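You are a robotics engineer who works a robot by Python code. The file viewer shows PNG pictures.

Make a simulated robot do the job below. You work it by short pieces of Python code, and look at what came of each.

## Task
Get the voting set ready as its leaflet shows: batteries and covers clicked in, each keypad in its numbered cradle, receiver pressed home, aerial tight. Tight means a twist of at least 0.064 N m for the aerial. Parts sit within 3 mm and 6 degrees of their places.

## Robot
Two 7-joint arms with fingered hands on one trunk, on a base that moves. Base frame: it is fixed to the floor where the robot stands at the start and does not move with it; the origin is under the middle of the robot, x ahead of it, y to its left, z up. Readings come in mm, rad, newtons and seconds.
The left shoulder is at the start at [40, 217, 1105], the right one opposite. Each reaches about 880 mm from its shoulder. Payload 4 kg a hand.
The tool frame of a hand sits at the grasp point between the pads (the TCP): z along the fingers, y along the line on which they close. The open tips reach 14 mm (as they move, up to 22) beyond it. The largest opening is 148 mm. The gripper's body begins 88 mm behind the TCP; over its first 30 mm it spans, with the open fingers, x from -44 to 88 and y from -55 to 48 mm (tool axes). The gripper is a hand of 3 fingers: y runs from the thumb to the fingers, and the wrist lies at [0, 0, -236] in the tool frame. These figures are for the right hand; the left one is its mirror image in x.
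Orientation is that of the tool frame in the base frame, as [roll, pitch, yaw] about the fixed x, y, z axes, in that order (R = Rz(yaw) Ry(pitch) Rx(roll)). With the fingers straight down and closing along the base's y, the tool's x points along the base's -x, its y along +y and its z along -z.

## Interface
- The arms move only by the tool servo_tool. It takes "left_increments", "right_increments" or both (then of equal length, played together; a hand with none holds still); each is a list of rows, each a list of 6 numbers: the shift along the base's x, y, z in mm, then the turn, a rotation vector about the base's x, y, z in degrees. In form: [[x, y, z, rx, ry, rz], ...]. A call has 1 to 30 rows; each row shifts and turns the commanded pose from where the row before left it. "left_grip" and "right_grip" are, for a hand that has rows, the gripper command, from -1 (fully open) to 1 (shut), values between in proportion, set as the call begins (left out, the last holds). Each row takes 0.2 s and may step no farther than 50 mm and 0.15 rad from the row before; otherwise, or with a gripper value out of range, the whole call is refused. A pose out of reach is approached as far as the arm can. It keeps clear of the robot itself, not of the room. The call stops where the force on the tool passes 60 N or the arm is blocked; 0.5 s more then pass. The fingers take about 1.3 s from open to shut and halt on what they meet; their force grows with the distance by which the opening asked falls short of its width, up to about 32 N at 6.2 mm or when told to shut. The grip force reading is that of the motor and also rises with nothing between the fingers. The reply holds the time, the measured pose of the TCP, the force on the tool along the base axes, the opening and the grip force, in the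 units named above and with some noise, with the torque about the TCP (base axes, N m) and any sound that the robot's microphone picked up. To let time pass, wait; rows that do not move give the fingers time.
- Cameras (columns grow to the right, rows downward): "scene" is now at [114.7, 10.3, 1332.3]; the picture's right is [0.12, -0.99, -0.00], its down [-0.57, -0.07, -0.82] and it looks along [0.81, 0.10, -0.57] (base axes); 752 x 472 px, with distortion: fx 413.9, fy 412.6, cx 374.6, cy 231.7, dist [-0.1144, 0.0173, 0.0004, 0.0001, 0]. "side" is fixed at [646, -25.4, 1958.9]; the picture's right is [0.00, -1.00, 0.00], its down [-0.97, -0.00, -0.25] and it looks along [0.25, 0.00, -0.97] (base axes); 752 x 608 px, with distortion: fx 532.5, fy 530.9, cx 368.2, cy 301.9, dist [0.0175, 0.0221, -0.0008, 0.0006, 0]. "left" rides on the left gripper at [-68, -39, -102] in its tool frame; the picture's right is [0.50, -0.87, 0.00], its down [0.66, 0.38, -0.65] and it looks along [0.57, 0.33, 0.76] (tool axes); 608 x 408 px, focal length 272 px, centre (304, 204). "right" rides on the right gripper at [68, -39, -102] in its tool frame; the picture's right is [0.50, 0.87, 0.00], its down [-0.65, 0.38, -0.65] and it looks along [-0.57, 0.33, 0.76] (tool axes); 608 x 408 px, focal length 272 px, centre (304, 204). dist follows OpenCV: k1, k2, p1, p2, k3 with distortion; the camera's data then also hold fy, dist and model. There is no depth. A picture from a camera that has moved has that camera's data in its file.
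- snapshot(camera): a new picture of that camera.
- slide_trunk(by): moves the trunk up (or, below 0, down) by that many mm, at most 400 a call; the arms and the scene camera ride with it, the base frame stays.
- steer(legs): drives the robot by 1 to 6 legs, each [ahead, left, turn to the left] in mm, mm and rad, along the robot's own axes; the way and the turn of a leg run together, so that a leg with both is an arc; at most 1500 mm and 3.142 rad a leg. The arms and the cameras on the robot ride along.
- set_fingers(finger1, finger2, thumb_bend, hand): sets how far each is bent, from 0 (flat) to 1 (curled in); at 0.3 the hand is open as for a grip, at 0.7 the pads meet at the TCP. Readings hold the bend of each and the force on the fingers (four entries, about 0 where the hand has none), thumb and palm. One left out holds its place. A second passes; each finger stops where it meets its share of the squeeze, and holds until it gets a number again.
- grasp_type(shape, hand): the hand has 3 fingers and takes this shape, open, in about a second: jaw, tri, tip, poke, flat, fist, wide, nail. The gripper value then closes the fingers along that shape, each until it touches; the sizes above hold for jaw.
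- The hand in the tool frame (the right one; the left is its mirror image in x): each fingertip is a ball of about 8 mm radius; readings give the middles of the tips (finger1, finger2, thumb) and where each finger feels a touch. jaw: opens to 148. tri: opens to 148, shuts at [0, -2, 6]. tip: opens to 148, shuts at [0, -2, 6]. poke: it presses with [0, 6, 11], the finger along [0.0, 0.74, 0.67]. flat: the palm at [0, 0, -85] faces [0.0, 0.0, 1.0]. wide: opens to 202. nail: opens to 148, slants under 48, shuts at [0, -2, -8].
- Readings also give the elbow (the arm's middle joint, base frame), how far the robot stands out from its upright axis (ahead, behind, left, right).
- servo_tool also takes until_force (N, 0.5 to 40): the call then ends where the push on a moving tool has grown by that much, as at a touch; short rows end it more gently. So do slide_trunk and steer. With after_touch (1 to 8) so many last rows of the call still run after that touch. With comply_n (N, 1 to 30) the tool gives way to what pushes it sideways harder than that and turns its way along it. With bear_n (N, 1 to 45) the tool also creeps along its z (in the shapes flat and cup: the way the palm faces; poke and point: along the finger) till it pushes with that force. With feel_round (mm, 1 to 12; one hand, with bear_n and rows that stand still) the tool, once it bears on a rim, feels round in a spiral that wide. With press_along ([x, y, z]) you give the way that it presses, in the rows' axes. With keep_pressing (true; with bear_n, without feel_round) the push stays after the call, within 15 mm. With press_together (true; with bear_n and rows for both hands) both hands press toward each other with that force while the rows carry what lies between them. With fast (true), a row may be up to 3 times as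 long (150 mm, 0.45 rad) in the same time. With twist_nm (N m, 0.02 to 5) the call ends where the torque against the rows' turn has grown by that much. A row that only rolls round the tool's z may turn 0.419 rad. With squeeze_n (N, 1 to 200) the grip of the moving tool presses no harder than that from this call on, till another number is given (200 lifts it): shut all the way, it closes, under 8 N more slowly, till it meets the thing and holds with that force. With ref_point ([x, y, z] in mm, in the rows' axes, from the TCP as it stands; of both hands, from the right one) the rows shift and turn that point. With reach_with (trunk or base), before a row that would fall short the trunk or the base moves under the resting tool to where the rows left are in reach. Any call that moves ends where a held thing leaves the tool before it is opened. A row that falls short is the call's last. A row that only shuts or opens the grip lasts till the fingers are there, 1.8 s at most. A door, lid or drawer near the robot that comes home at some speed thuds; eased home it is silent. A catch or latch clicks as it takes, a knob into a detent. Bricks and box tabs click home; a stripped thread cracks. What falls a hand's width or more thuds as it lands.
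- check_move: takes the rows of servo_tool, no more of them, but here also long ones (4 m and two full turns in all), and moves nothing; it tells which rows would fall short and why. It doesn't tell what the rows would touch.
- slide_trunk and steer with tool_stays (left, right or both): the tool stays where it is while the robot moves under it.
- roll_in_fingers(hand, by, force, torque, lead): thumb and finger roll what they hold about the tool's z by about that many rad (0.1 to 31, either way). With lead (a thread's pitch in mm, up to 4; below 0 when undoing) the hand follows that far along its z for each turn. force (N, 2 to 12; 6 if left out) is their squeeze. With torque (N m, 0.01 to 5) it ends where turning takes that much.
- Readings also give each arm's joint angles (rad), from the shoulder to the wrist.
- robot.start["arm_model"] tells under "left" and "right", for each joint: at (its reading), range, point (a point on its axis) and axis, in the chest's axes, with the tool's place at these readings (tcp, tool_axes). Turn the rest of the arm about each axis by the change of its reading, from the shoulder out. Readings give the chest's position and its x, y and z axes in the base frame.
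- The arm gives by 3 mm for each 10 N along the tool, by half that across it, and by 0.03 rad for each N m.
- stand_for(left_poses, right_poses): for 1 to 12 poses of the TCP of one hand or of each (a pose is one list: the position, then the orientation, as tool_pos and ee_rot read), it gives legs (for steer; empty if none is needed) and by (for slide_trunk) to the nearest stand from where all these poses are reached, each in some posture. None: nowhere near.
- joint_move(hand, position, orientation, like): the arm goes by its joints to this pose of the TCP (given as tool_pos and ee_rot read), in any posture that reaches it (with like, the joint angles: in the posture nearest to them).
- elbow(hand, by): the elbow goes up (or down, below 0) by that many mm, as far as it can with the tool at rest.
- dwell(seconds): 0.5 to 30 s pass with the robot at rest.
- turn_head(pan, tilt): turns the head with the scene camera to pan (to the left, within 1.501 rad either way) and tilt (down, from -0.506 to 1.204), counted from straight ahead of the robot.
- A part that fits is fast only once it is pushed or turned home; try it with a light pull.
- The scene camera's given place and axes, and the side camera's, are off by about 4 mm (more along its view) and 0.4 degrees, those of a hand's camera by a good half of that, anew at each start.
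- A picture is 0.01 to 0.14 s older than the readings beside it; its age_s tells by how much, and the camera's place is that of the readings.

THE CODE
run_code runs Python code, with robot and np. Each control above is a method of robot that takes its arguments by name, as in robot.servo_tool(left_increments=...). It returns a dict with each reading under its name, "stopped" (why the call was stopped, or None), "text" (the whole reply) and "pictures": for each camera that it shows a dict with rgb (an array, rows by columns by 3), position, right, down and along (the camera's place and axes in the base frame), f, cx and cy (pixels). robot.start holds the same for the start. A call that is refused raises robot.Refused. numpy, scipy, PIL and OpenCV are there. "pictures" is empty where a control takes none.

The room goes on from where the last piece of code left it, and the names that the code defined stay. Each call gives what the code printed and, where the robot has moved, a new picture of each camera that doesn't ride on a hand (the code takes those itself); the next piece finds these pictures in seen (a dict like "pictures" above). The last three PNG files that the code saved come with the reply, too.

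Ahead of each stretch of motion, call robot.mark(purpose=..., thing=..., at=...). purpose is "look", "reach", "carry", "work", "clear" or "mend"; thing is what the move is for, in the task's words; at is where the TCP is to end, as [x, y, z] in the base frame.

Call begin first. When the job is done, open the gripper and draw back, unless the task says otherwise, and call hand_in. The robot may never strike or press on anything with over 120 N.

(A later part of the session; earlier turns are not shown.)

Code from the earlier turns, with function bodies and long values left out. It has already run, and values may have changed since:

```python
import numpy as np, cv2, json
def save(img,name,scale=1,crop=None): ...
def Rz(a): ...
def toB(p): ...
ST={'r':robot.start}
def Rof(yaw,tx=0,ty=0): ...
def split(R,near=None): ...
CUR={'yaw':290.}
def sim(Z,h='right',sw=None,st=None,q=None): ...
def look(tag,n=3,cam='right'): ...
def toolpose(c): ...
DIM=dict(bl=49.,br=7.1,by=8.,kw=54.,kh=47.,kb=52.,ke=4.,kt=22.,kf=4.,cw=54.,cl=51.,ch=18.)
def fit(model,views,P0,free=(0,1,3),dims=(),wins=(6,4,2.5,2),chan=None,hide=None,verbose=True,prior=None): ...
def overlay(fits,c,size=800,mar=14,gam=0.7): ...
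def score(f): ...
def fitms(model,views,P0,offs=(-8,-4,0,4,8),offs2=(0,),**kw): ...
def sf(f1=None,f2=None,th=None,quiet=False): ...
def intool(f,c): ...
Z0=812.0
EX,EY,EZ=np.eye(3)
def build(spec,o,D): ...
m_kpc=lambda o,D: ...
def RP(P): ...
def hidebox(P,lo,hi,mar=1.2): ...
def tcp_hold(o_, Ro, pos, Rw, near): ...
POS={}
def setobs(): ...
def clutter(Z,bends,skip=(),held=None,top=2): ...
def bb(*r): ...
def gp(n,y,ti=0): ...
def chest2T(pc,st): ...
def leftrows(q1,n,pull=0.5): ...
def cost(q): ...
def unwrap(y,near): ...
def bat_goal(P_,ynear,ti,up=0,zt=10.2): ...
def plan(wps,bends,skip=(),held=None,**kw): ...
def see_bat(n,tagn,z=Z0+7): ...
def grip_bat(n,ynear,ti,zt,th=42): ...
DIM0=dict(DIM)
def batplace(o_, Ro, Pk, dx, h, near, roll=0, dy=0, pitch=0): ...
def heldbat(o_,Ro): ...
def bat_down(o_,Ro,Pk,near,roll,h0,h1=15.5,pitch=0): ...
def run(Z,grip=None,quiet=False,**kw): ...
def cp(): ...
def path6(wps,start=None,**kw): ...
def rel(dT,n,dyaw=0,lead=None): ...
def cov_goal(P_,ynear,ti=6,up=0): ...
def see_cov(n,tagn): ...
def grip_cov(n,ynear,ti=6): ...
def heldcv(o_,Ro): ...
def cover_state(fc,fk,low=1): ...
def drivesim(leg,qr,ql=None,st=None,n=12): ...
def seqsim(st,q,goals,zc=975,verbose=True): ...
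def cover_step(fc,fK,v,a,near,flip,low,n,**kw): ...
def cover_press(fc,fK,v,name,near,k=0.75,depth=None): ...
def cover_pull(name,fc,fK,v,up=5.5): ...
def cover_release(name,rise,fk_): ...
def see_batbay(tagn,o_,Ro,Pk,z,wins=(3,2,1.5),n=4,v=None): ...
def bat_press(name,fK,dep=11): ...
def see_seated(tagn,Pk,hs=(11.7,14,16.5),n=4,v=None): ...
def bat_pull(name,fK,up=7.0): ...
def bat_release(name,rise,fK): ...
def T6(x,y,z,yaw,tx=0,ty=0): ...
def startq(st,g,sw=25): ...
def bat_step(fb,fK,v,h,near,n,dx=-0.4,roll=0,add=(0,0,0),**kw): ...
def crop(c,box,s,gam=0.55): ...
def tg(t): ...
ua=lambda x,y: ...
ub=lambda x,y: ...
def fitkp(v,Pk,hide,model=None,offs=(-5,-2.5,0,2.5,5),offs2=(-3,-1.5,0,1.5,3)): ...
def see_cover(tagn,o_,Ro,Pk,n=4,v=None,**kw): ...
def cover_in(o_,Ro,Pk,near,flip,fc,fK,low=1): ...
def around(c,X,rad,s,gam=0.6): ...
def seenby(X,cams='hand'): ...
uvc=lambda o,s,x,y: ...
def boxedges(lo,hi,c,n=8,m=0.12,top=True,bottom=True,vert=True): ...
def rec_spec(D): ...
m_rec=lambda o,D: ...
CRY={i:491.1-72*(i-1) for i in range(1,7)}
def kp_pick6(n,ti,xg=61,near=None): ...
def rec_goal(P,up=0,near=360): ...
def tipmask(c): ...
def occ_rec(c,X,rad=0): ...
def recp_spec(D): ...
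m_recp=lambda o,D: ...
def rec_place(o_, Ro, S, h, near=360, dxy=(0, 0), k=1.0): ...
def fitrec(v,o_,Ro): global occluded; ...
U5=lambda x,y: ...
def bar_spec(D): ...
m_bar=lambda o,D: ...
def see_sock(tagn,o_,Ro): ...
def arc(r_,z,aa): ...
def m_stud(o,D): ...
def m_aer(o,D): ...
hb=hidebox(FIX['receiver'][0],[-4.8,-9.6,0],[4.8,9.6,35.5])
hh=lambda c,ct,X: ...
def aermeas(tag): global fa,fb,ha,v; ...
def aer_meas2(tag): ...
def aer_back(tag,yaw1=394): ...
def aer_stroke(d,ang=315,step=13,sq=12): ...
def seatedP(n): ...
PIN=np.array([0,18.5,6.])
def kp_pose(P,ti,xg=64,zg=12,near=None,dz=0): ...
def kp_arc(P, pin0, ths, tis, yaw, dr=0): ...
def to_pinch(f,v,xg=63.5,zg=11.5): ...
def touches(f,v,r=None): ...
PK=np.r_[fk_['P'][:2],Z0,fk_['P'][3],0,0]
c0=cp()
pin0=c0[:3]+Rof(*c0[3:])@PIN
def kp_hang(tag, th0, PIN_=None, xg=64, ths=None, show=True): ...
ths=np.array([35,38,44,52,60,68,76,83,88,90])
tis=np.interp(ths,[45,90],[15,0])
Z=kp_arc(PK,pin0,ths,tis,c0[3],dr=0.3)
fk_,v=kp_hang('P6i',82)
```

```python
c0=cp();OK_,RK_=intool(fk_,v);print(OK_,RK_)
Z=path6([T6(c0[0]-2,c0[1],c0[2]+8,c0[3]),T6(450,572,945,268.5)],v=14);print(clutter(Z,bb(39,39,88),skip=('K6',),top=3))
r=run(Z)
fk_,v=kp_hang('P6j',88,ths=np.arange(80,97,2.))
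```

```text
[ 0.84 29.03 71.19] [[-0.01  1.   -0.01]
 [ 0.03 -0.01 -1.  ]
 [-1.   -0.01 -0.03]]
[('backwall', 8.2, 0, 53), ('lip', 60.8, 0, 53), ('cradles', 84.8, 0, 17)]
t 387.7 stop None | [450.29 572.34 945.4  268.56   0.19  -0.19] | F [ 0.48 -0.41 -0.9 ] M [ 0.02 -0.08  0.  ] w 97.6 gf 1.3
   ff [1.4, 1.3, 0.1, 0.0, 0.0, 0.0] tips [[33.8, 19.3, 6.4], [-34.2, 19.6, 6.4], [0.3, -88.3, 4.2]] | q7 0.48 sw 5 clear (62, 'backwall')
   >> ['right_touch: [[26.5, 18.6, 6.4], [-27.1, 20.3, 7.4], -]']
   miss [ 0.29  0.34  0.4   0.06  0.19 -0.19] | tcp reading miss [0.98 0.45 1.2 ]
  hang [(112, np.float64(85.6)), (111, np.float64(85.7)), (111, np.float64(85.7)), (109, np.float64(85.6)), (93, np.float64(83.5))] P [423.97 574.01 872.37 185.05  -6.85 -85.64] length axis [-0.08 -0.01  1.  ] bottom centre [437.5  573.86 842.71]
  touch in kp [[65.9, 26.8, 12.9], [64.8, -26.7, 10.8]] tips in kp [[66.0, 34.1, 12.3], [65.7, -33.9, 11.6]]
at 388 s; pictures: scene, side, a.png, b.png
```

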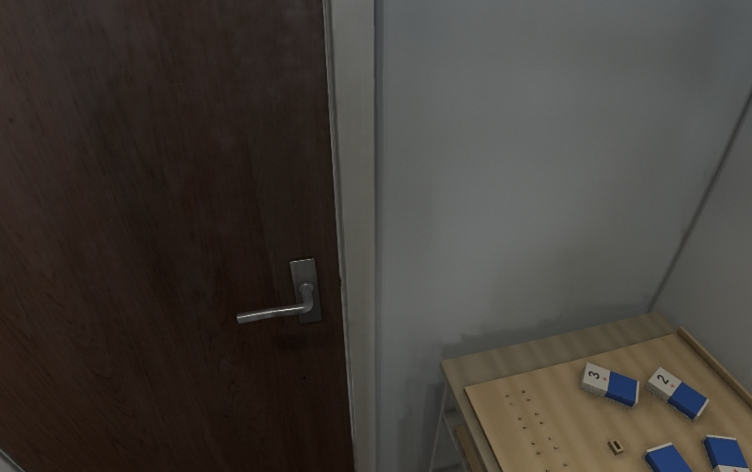

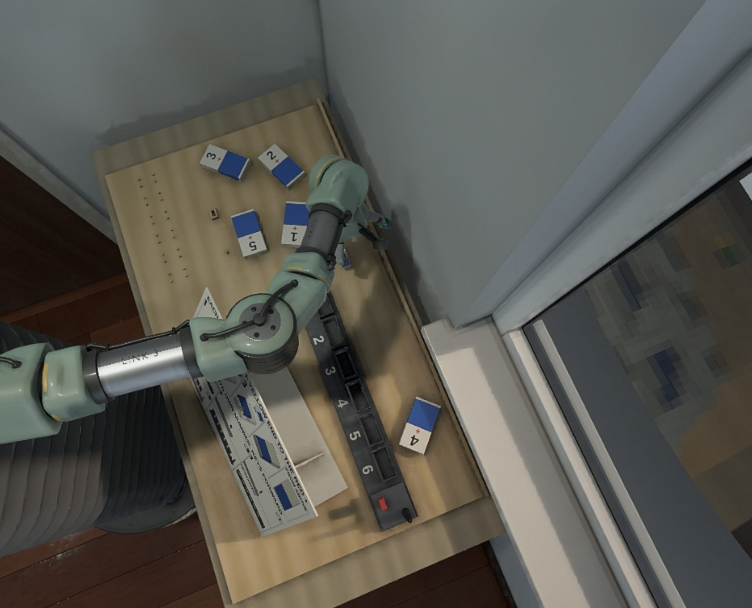

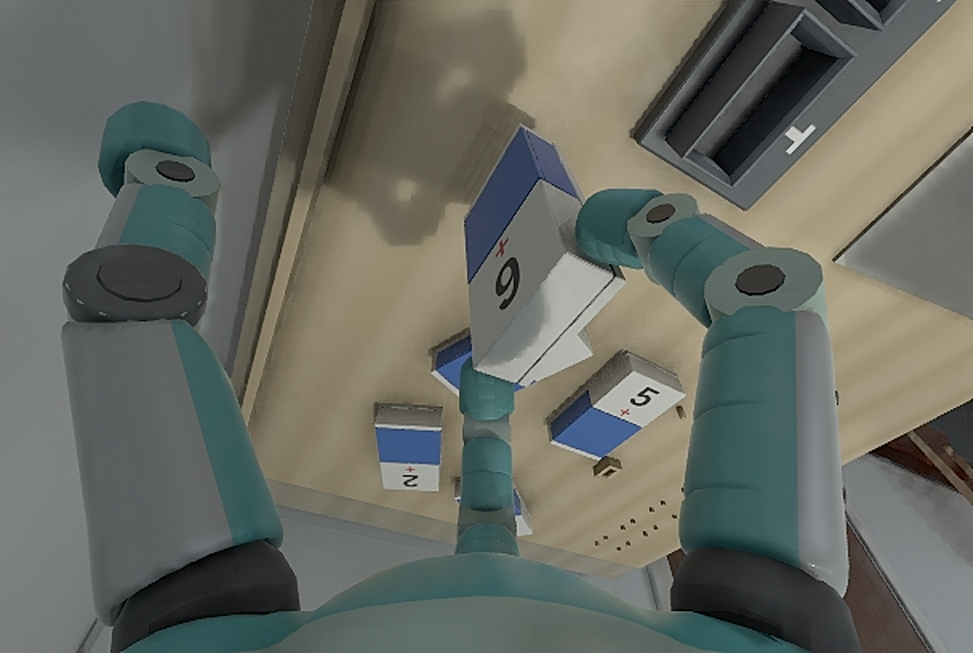

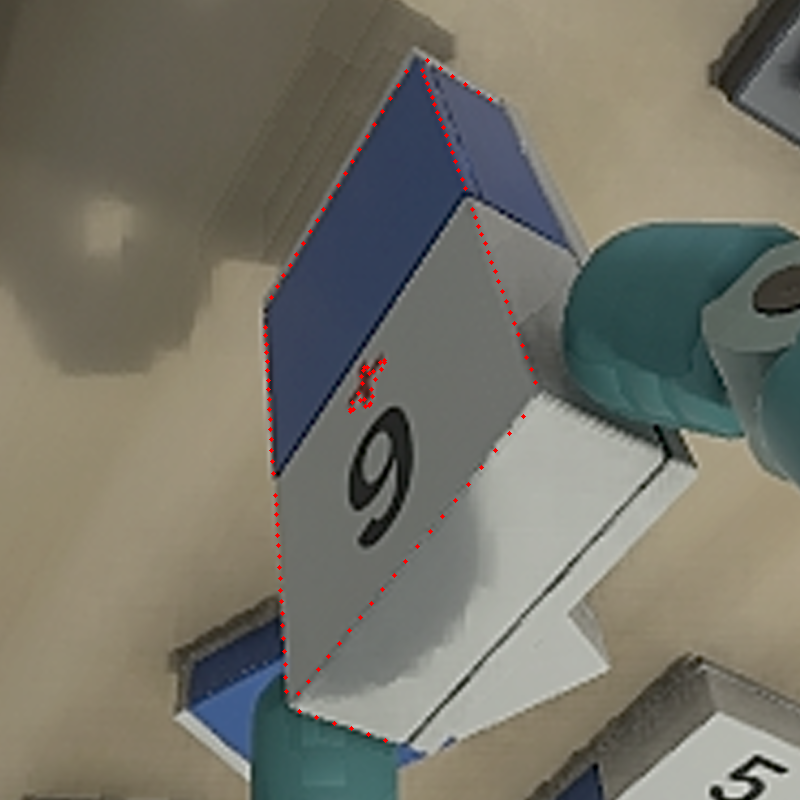

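```python
DIM.update(ul=103.3,ut=22.0,uw=53.8,cg=16.0,cl2=31.0);DIM0.update(ul=103.3,ut=22.0,uw=53.8,cg=16.0,cl2=31.0)
def up_spec(D):
    # origin: bottom centre; x toward the back face, z along the length
    t,w,l=D['ut']/2,D['uw']/2,D['ul'];c=1.3;L=[]
    L+=[([t,-w,l],[t,w,l],EX,EZ,c,16,.06,'crease'),([-t,-w,l],[-t,w,l],-EX,EZ,c,16,.06),([t,-w,0],[t,w,0],EX,-EZ,c,16,.06)]
    zc=30.6+D['kb']/2
    for s_ in(-1,1):
        y=s_*w;n=s_*EY
        L+=[([t,y,zc],[t,y,l],EX,n,c,16,.06,'crease'),([t,y,5],[t,y,zc],EX,n,c*.6,14,.06),([-t,y,0],[-t,y,l],-EX,n,c,26,.04),([-t+4.7,y,l],[t,y,l],n,EZ,c,7,.12,'crease'),([-t,y,0],[t,y,0],n,-EZ,c,6,.12)]
        L+=[('flat',[-t+5.5,y,zc-.2],[t-1,y,zc-.2],6,.1)]
    L+=[('flat',[t,-w,zc-.2],[t,w,zc-.2],14,.06)]
    px,pl,pw=zc+D['px'],D['pl'],D['pw']
    for s_ in(-1,1):
        for u_ in(-1,1):L+=[('flat',[t,s_*pw,px+u_*2],[t,s_*pw,px+u_*(pl-.8)],2,0),('flat',[t,u_*2,px+s_*pw],[t,u_*(pl-.8),px+s_*pw],2,0)]
    return L,[([-t,-w,0],[t,w,l])]
m_up=lambda o,D:build(up_spec,o,D)
def up_fit(v,pin,yaw,leans=np.arange(-8,9,2.),hide=None,dims=(),quiet=False):
    res=[]
    for le in leans:
        P=np.array([0,0,0,yaw,0,le]);P[:3]=pin-RP(P)@[0,0,95]
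        try:f=fit(m_up,[v],P,free=(0,1,2,3,4,5),wins=(3,2,1.5),hide=hide,verbose=False);res.append((score(f),f))
        except Exception as e:pass
    res.sort(key=lambda t:-t[0]);f=res[0][1]
    if dims:f=fit(m_up,[v],f['P'],free=(0,1,2,3,4,5),dims=dims,wins=(2,1.5),hide=hide)
    if not quiet:print('  up',[(round(s),round(float(x['P'][5]),1)) for s,x in res[:5]],'P',f['P'])
    return f
def pin_of(v):
    p,R=toolpose(v);return p+R@np.array(v['read']['right_fingertips'][:2]).mean(0),split(R,CUR['yaw'])[0]-270
ims=[]
for t_ in('P6i','P6j'):
    v=tg(t_);f=up_fit(v,*pin_of(v),dims=('ut',));touches(f,v,v['read']);ims.append(overlay(f,v))
save(np.hstack(ims),'a.png')
```

```text
fit [449.63 584.07 812.43  -2.43   0.89  -0.79] {'ut': 22.97} n 155 med 0.17 in 0.82
  up [(128, -0.6), (123, -1.6), (123, -1.6), (106, -1.7), (102, -0.1)] P [449.63 584.07 812.43  -2.43   0.89  -0.79]
  touch in kp [[1.4, -27.2, 95.5], [0.5, 26.6, 95.4]] tips in kp [[1.3, -33.9, 96.1], [1.0, 34.1, 95.6]]
fit [436.73 573.94 842.84  -1.48   0.69  -4.19] {'ut': 23.05} n 149 med 0.18 in 0.85
  up [(125, -4.1), (122, -4.1), (109, -4.2), (108, -4.2), (93, -5.1)] P [436.73 573.94 842.84  -1.48   0.69  -4.19]
  touch in kp [[2.1, -26.6, 96.4], [0.3, 27.0, 95.1]] tips in kp [[1.4, -33.9, 96.6], [1.0, 34.1, 96.0]]
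at 388 s; pictures: a.png
```

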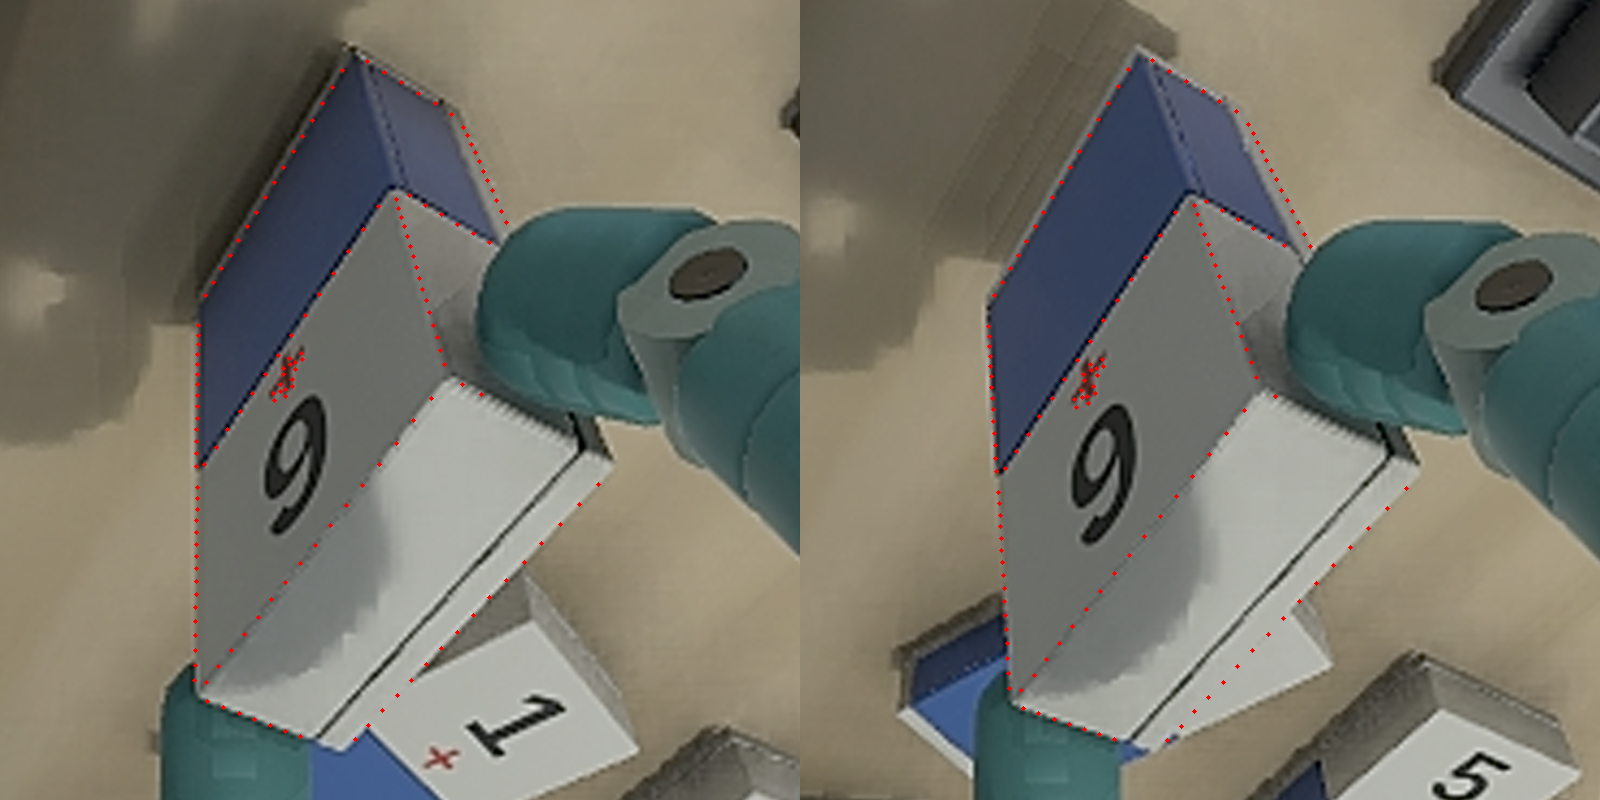

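```python
DIM.update(ut=22.8);DIM0.update(ut=22.8)
v=tg('P6j');v2=tg('P6a');v3=tg('Adone')
save(np.hstack([crop(v,(380,0,580,160),4,0.5),crop(v2,(320,0,520,160),4,0.5)]),'a.png')
save(np.hstack([crop(v3,(340,40,500,160),5,0.5),crop(tg('now'),(130,0,330,150),4,0.5)]),'b.png')
```

```text
at 388 s; pictures: a.png, b.png
```

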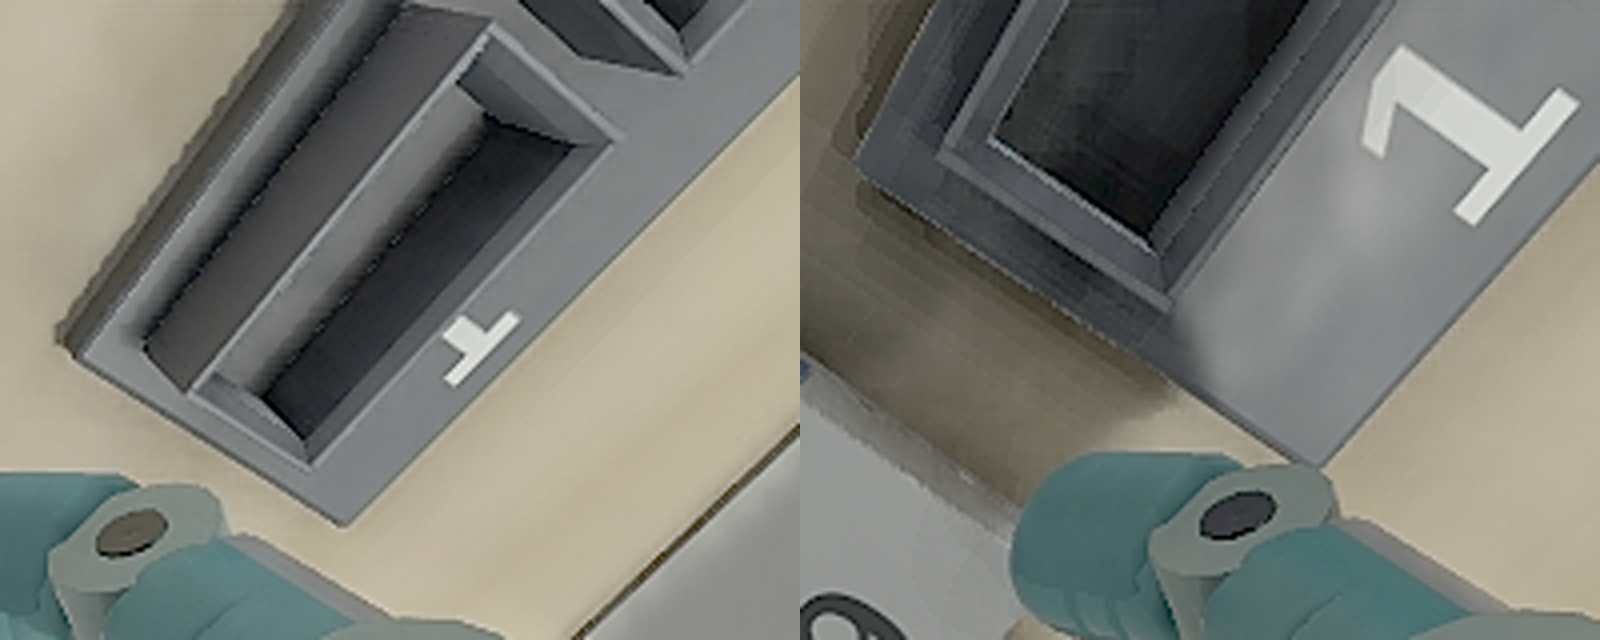

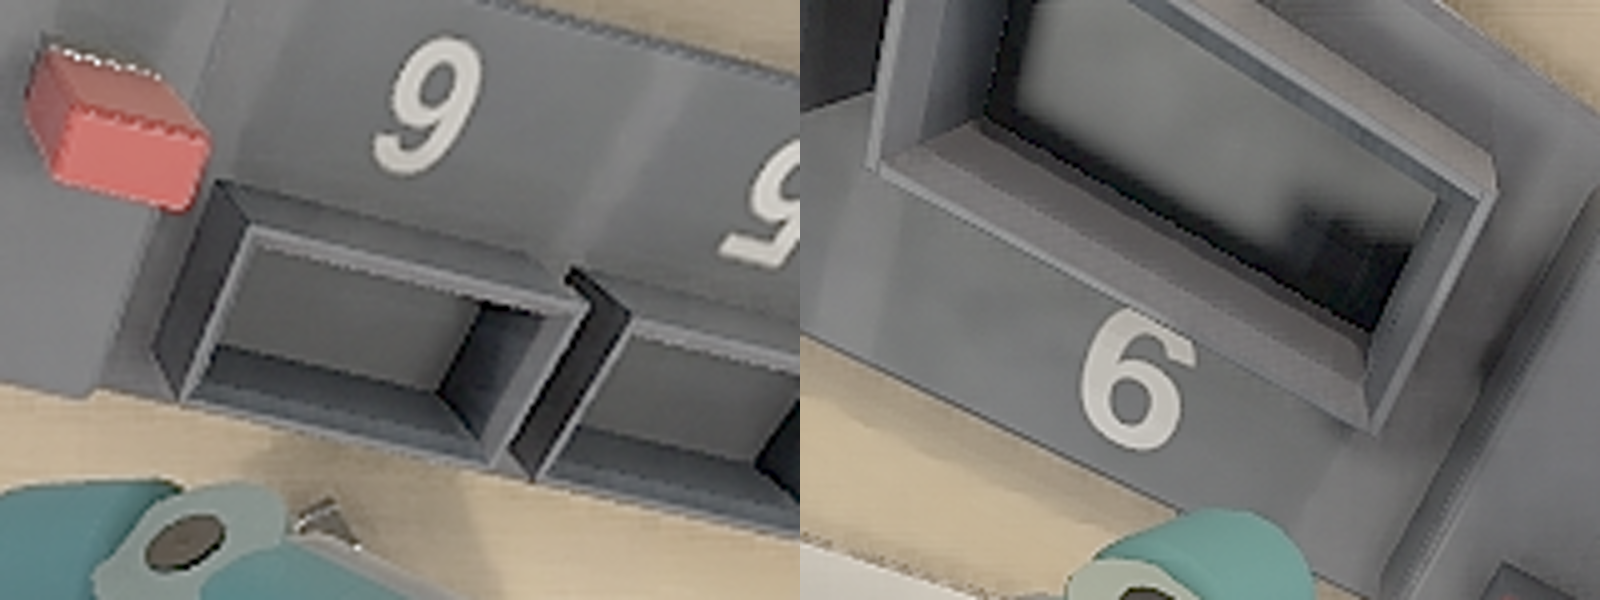

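```python
new=dict(cg=16.0,cl2=31.0,cd=25.5,cix=12.3,ciy=27.8,cf=8.0,px0=-53.,px1=26.)
DIM.update(new);DIM0.update(new)
def cr_spec(D,offs=(0,)):
    L=[];B=[];g,l,d=D['cg'],D['cl2'],D['cd'];ix,iy,f_=D['cix'],D['ciy'],D['cf']
    for k in offs:
        y=72.*k
        L+=[e+('crease',) for e in boxedges([-g,y-l,-d],[g,y+l,0],0.02,12,0.08,bottom=False,vert=False)]
        for sx in(-1,1):
            for sy in(-1,1):L+=[([sx*g,y+sy*l,-d],[sx*g,y+sy*l,0],sx*EX,sy*EY,0.02,6,.12,'crease')]
            L+=[('flat',[sx*(g+.4),y-l,-d+.3],[sx*(g+.4),y+l,-d+.3],10,.08),('flat',[-g,y+sx*(l+.4),-d+.3],[g,y+sx*(l+.4),-d+.3],6,.1)]
        B+=[([-g,y-l,-d],[g,y+l,0])]
    y0,y1=72.*min(offs)-30,72.*max(offs)+30
    L+=[([D['px0'],y0,-d],[D['px0'],y1,-d],-EX,EZ,1.5,10*len(offs),.02),([D['px1'],y0,-d],[D['px1'],y1,-d],EX,EZ,1.5,10*len(offs),.02,'crease')]
    return L,B
def m_cr(offs):return lambda o,D:build(lambda D_:cr_spec(D_,offs),o,D)
ims=[]
for t_,n,offs in(('P6j',1,(-1,0)),('Adone',6,(0,1)),('now',6,(0,1))):
    v=tg(t_);f=fitms(m_cr(offs),[v],[361,CRY[n],848.5,0,0,0],offs=(-3,-1.5,0,1.5,3),offs2=(-3,-1.5,0,1.5,3),free=(0,1,2,3),wins=(2.5,2));print(score(f))
    f=fit(m_cr(offs),[v],f['P'],free=(0,1,2,3),dims=('cg','cl2','cd','px0','px1'),wins=(2.5,2,1.5));ims.append(overlay(f,v,size=700,gam=0.55))
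save(np.hstack(ims),'a.png')
```

```text
fit [358.65 490.61 844.64   0.21   0.     0.  ] {} n 107 med 0.24 in 0.86
86.83841
fit [358.94 490.6  844.75   0.48   0.     0.  ] {'cg': 15.69, 'cl2': 30.89, 'cd': 25.95, 'px0': -53.92, 'px1': 25.76} n 102 med 0.05 in 0.94
fit [360.61 129.49 851.93   0.31   0.     0.  ] {} n 177 med 0.22 in 0.78
138.32123
fit [361.56 131.29 848.9    0.34   0.     0.  ] {'cg': 16.35, 'cl2': 31.84, 'cd': 24.79, 'px0': -53.0, 'px1': 26.19} n 177 med 0.13 in 0.95
fit [361.74 132.27 848.     0.34   0.     0.  ] {} n 82 med 0.21 in 0.93
76.56537
fit [361.77 132.27 848.23   0.61   0.     0.  ] {'cg': 15.93, 'cl2': 31.04, 'cd': 25.36, 'px0': -52.43, 'px1': 25.62} n 82 med 0.12 in 0.94
at 388 s; pictures: none, as the robot has not moved
```

View a.png

```text
The path a.png is not an absolute path, it should start with `/`. Maybe you meant /a.png?
```

```python
save(np.hstack(ims),'b.png',scale=0.8)
new=dict(cg=16.0,cl2=31.3,cd=25.3,px0=-52.8,px1=25.9);DIM.update(new);DIM0.update(new)
def held_kp(lean=0):
    return (np.array([[y,19.5+x,z] for y in(-17,0,17) for x in (0,) for z in(20,45,70,91)]),np.full(12,11.))
del POS['K6'];setobs()
c0=cp()
goal=T6(361.6+19.5-5,131.5,960,270.3,0,2)
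Z=plan([T6(430,545,972,269,0,0.5),T6(380,300,972,270,0,2),T6(goal[0],140,970,270.3,0,2),goal],bb(39,39,88),held=held_kp(),v=36)
print(np.round(Z,0))
```

```text
sim sw=None: rows 16 maxerr 0.0 minclear 63 backwall @row 0; end q [ 1.09  2.13 -2.02  1.24 -1.23  1.1  -0.26] sw 50 q7 range -0.26..0.56
  clutter [('cradles', 9.7, 15, 77), ('block', 26.7, 15, 77), ('backwall', 27.6, 0, 53)]
  check: every row is in reach
[[450. 572. 945. 269.   0.  -0.]
 [449. 570. 947. 269.   0.  -0.]
 [442. 559. 956. 269.   0.   0.]
 [430. 534. 968. 269.   0.   1.]
 [421. 501. 972. 269.   0.   1.]
 [414. 466. 972. 269.   0.   1.]
 [407. 430. 972. 269.   0.   1.]
 [399. 394. 972. 270.   0.   1.]
 [392. 359. 972. 270.   0.   2.]
 [385. 323. 972. 270.   0.   2.]
 [381. 287. 972. 270.   0.   2.]
 [379. 251. 971. 270.   0.   2.]
 [378. 215. 971. 270.   0.   2.]
 [377. 179. 970. 270.   0.   2.]
 [376. 148. 966. 270.   0.   2.]
 [376. 134. 961. 270.   0.   2.]
 [376. 132. 960. 270.   0.   2.]]
at 388 s; pictures: scene, side, b.png
```

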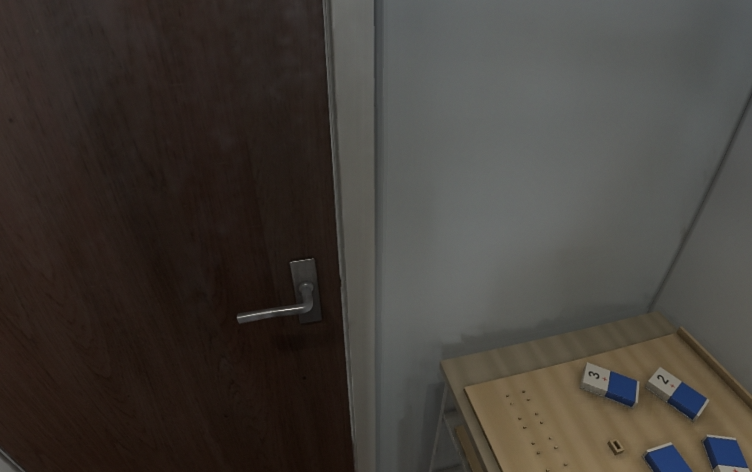

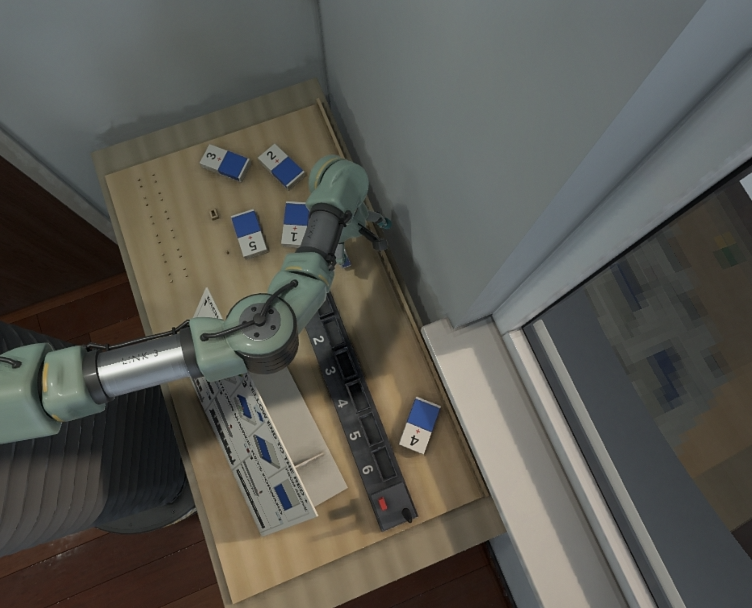

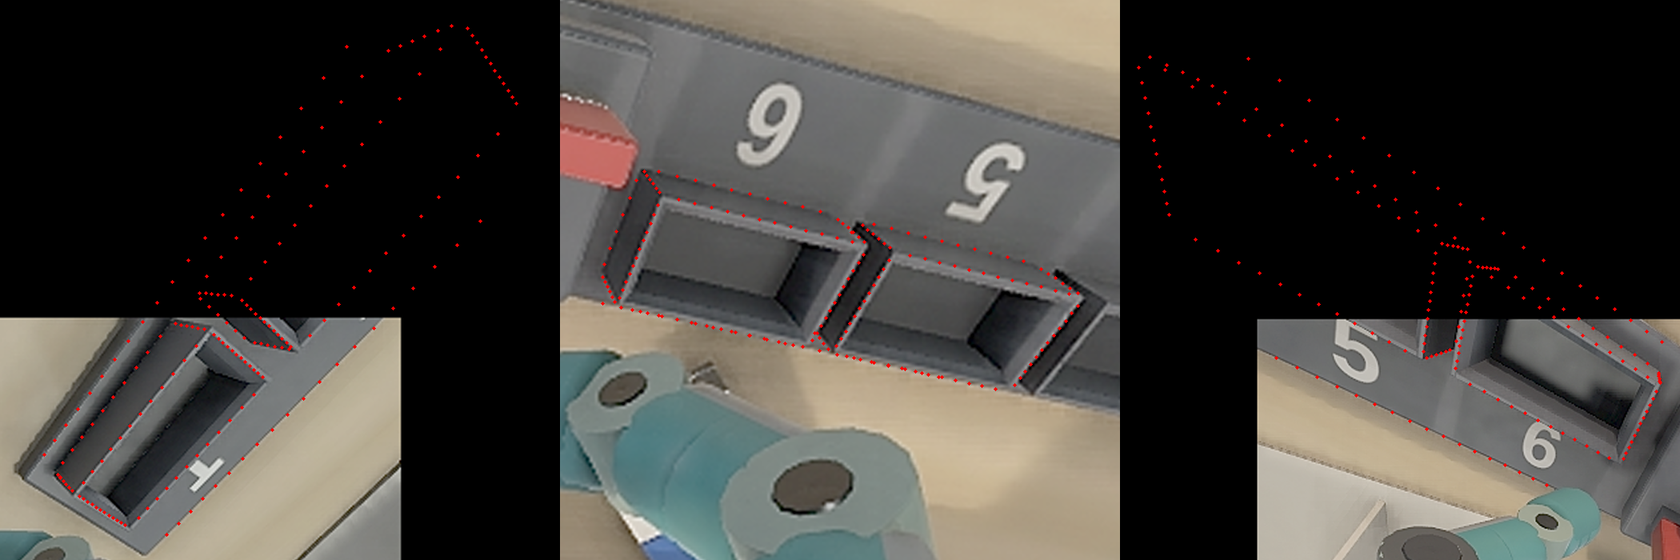

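```python
r=run(Z)
def cr_meas(tag,n,offs=(0,1),hide2=None,fu=None):
    v=look(tag,4);fu=up_fit(v,*pin_of(v),hide=hide2);touches(fu,v)
    hk=hidebox(fu['P'],[-11.4,-26.9,0],[11.4,26.9,103.3]);hs=[hk]+[hidebox(P_,[-11.4,-26.9,0],[11.4,26.9,103.3]) for P_ in SEAT.values()]+[hb]
    hd=lambda c,ct,X:np.any([h(c,ct,X) for h in hs],axis=0)
    res=[]
    for dx in(-3,-1.5,0,1.5,3):
        for dy in(-3,-1.5,0,1.5,3):
            f=fit(m_cr(offs),[v],CRP(n)+[dx,dy,0,0,0,0],free=(0,1),wins=(2.5,2),hide=hd,verbose=False);f=fit(m_cr(offs),[v],f['P'],free=(0,1,2,3),wins=(1.5,1.5),hide=hd,verbose=False)
            res.append((score(f)-6*max(0,abs(f['P'][2]-848.5)-1.5),f))
    res.sort(key=lambda t:-t[0]);fc=res[0][1];print('  cradle',[(round(s),np.round(f['P'][:4],1).tolist()) for s,f in res[:1]+[x for x in res if np.linalg.norm(x[1]['P'][:3]-fc['P'][:3])>1][:2]])
    d=fu['P'][:3]-fc['P'][:3];print('  foot - cradle rim centre',d,'dyaw %.1f'%(fu['P'][3]-fc['P'][3]),'lean',fu['P'][4:])
    save(crop(v,(0,0,608,408),1.6,0.7),'a.png');save(overlay([fc,fu],v,gam=0.55),'b.png');return fu,fc,v
def CRP(n):return np.array([361.6-(6-n)*0.42,131.5+72*(6-n),848.5,0.35,0,0])
SEAT={}
fu,fc,v=cr_meas('P6k',6)
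```

```text
t 391.8 stop None | [375.57 128.22 960.71 270.38   0.03   2.29] | F [ 0.19 -0.61 -1.6 ] M [ 0.03  0.04 -0.03] w 97.6 gf 1.0
   ff [1.3, 1.4, 0.1, 0.0, 0.0, 0.0] tips [[33.8, 19.3, 6.4], [-34.2, 19.6, 6.4], [0.3, -88.3, 4.2]] | q7 -0.27 sw 46 clear (95, 'leaflet')
   >> ['right_touch: [[27.4, 19.0, 6.5], [-26.9, 19.7, 7.2], -]']
   miss [-0.53 -3.28  0.71  0.08  0.03  0.29] | tcp reading miss [ 0.5  -1.91 -0.3 ]
  up [(135, -2.3), (134, -2.3), (128, -2.4), (128, -1.5), (88, 0.3)] P [358.79 127.77 859.07   0.14  -0.03  -2.26]
  touch in kp [[1.4, -27.1, 95.9], [0.5, 27.2, 95.3]] tips in kp [[1.2, -33.5, 96.0], [0.6, 34.5, 96.1]]
  cradle [(93, [361.0, 130.5, 851.1, 0.5]), (90, [360.4, 132.1, 849.2, 0.4]), (90, [360.4, 132.1, 849.2, 0.4])]
  foot - cradle rim centre [-2.18 -2.73  7.96] dyaw -0.3 lean [-0.03 -2.26]
at 392 s; pictures: scene, side, a.png, b.png
```

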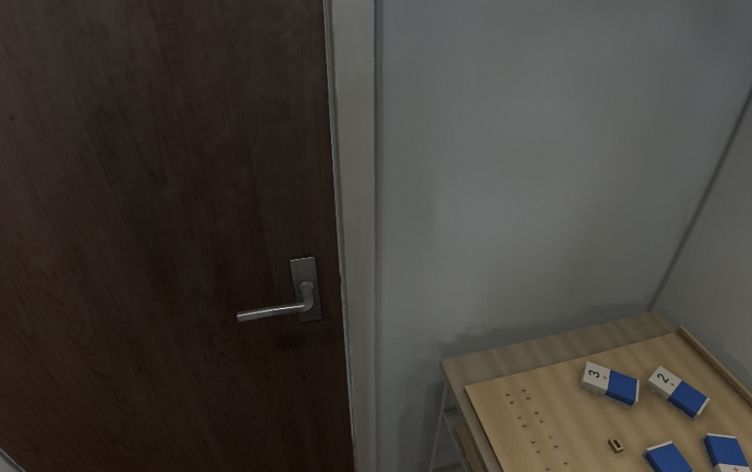

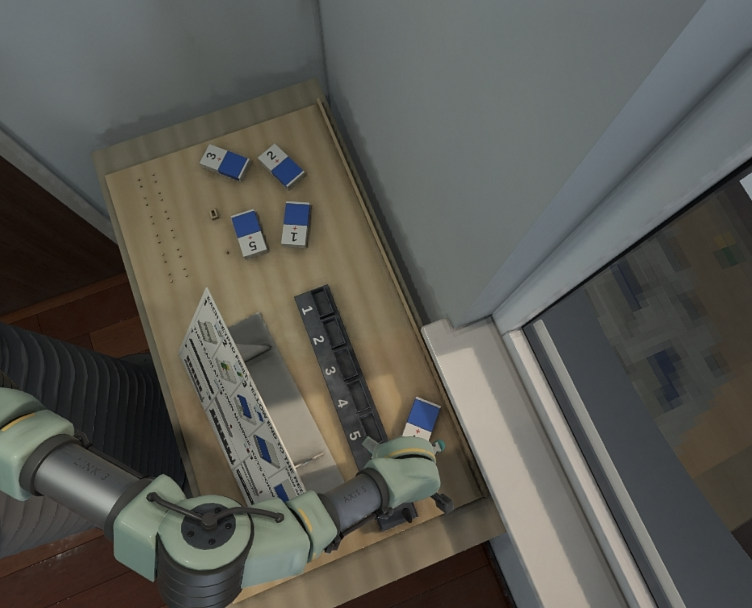

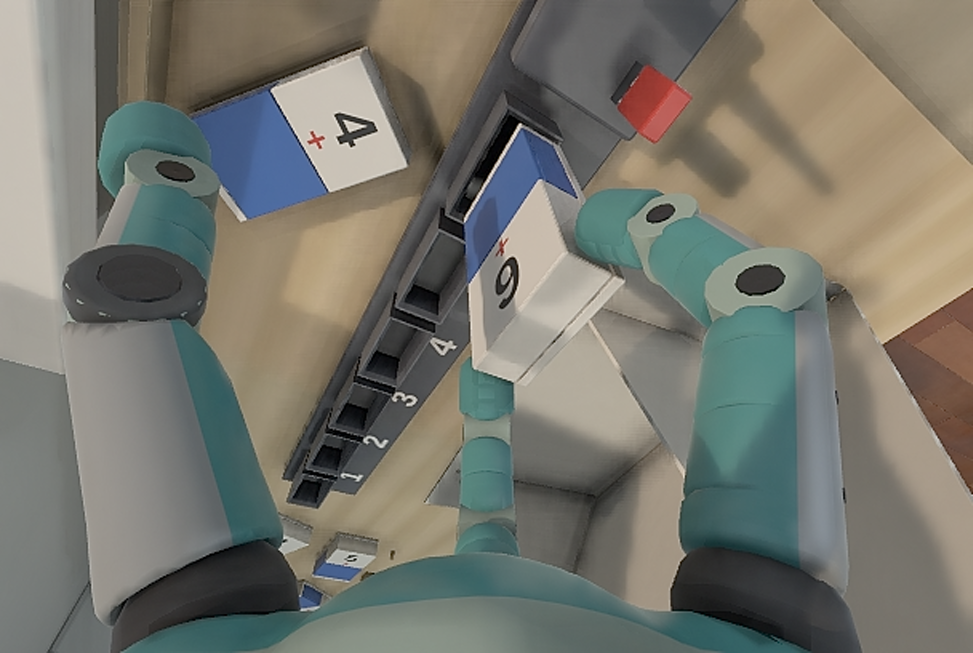

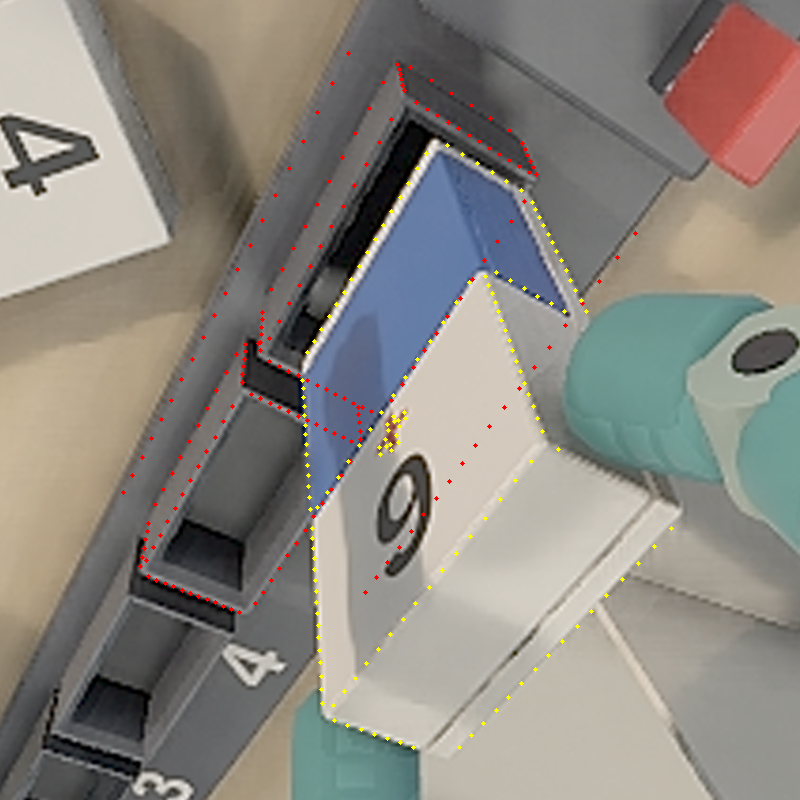

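```python
def seat6(fu,v,C,zf,yawc=0.35):
    o_,Ro=intool(fu,v);return tcp_hold(o_,Ro,[C[0],C[1],zf],Rz(np.radians(yawc)),CUR['yaw'])
g=seat6(fu,v,[360.9,131.3],851.5);print(g,cp())
r=run(path6([g],v=6,w=2))
fu,fc,v=cr_meas('P6l',6)
```

```text
[381.68 131.78 952.39 270.59   0.04   4.55] [376.1  131.24 960.02 270.31   0.     2.03]
t 393.1 stop None | [381.33 133.21 950.84 270.81  -0.01   4.35] | F [-0.87 -0.3  -0.7 ] M [-0.02 -0.02  0.02] w 97.6 gf 1.1
   ff [1.3, 1.4, 0.1, 0.0, 0.1, 0.0] tips [[33.8, 19.3, 6.4], [-34.2, 19.6, 6.4], [0.3, -88.3, 4.2]] | q7 -0.33 sw 47 clear (105, 'leaflet')
   >> ['right_touch: [[27.2, 18.5, 6.5], [-27.7, 20.3, 6.6], -]']
   miss [-0.34  1.43 -1.56  0.22 -0.04 -0.2 ] | tcp reading miss [-0.11  0.05 -1.99]
  up [(139, -0.0), (138, -0.1), (134, -1.5), (134, -1.5), (98, -3.4)] P [361.39 133.87 850.46   0.74   1.13  -0.04]
  touch in kp [[1.1, -26.3, 95.8], [-0.8, 28.6, 94.8]] tips in kp [[0.3, -32.9, 96.1], [-0.1, 35.1, 94.8]]
  cradle [(100, [362.0, 131.9, 850.1, 0.4]), (86, [361.5, 133.6, 848.3, 0.5]), (86, [361.5, 133.6, 848.3, 0.5])]
  foot - cradle rim centre [-0.56  1.97  0.31] dyaw 0.3 lean [ 1.13 -0.04]
at 393 s; pictures: scene, side, a.png, b.png
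```

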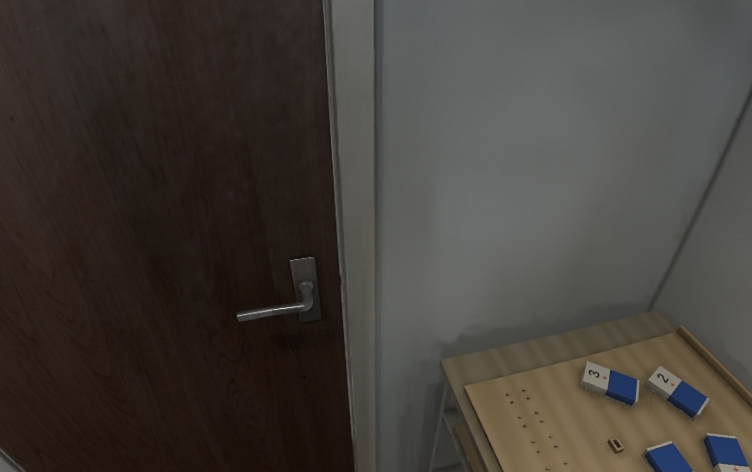

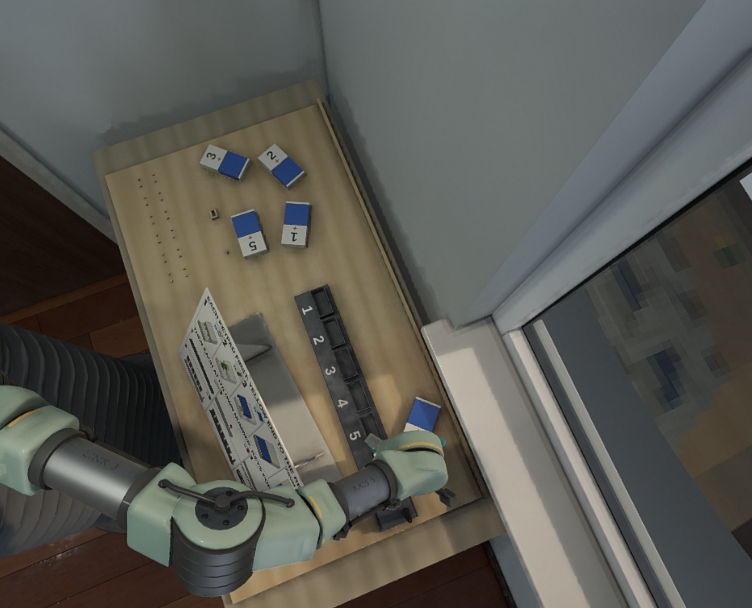

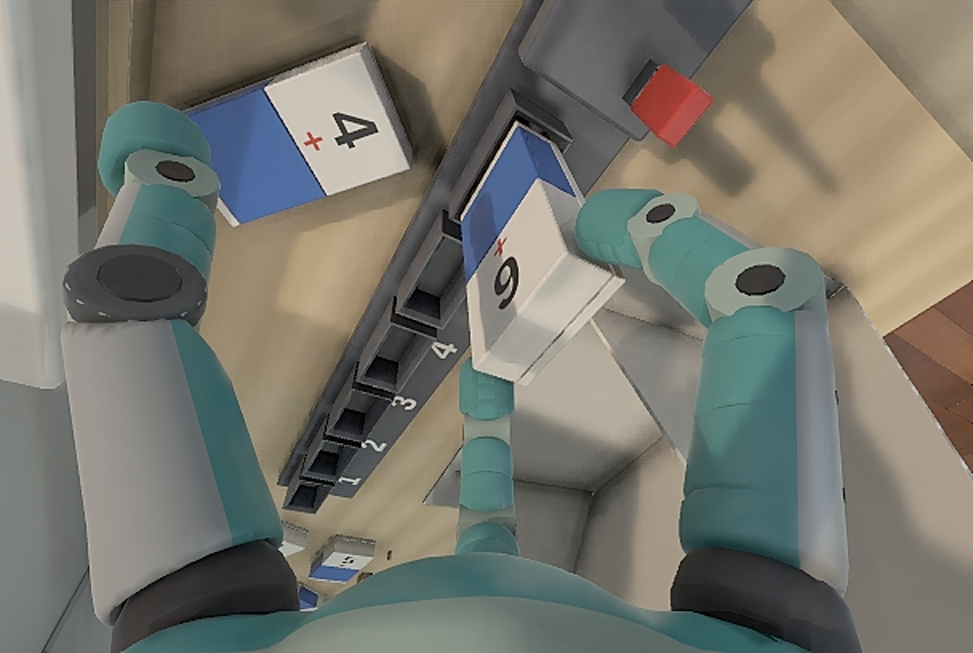

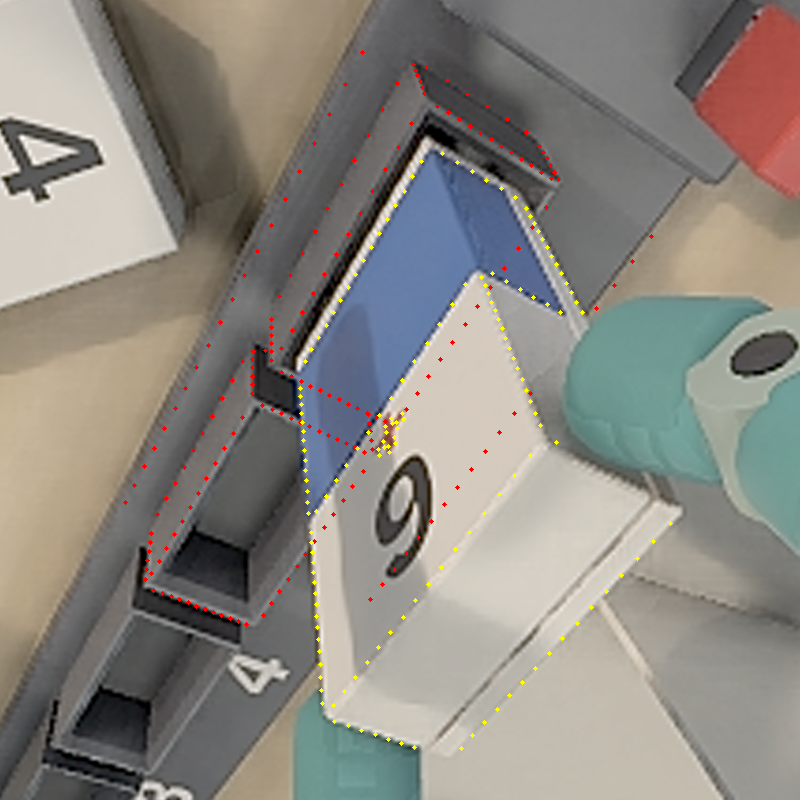

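```python
r=run(rel([0.2,-0.6,-29],12),until_force=1.8)
fu,fc,v=cr_meas('P6m',6)
```

```text
t 396.4 stop stopped in row 12 (right hand): the force on the tool changed by as much as was asked; the commanded pose now lies on the row's line, as far along as the tool got | [382.56 132.58 923.78 270.83   0.03   4.47] | F [-0.48 -0.13  0.7 ] M [ 0.01 -0.04  0.01] w 97.6 gf 1.5
   ff [1.3, 1.3, 0.1, 0.0, 0.1, 0.0] tips [[33.8, 19.3, 6.4], [-34.2, 19.6, 6.4], [0.3, -88.3, 4.2]] | q7 -0.33 sw 48 clear (109, 'leaflet')
   >> ['right_touch: [[26.3, 18.0, 6.4], [-27.6, 20.5, 6.6], -]', "stopped in row 12 (right hand): the force on the tool changed by as much as was asked; the commanded pose now lies on the row's line, as far along as the tool got"]
   miss [ 0.76  1.14  1.    0.16  0.   -0.01] | tcp reading miss [1.66 0.83 0.93]
  up [(122, 1.0), (114, 2.0), (89, -3.0), (88, -3.0), (86, 3.6)] P [360.7  134.33 823.49   0.57   1.71   0.95]
  touch in kp [[1.9, -25.5, 96.1], [-0.8, 28.4, 94.5]] tips in kp [[0.7, -33.0, 96.4], [0.1, 35.0, 94.5]]
  cradle [(100, [361.9, 131.6, 849.4, 0.5]), (92, [361.4, 133.3, 847.7, 0.6]), (92, [361.4, 133.3, 847.7, 0.6])]
  foot - cradle rim centre [ -1.19   2.7  -25.96] dyaw 0.1 lean [1.71 0.95]
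at 396 s; pictures: scene, side, a.png, b.png
```

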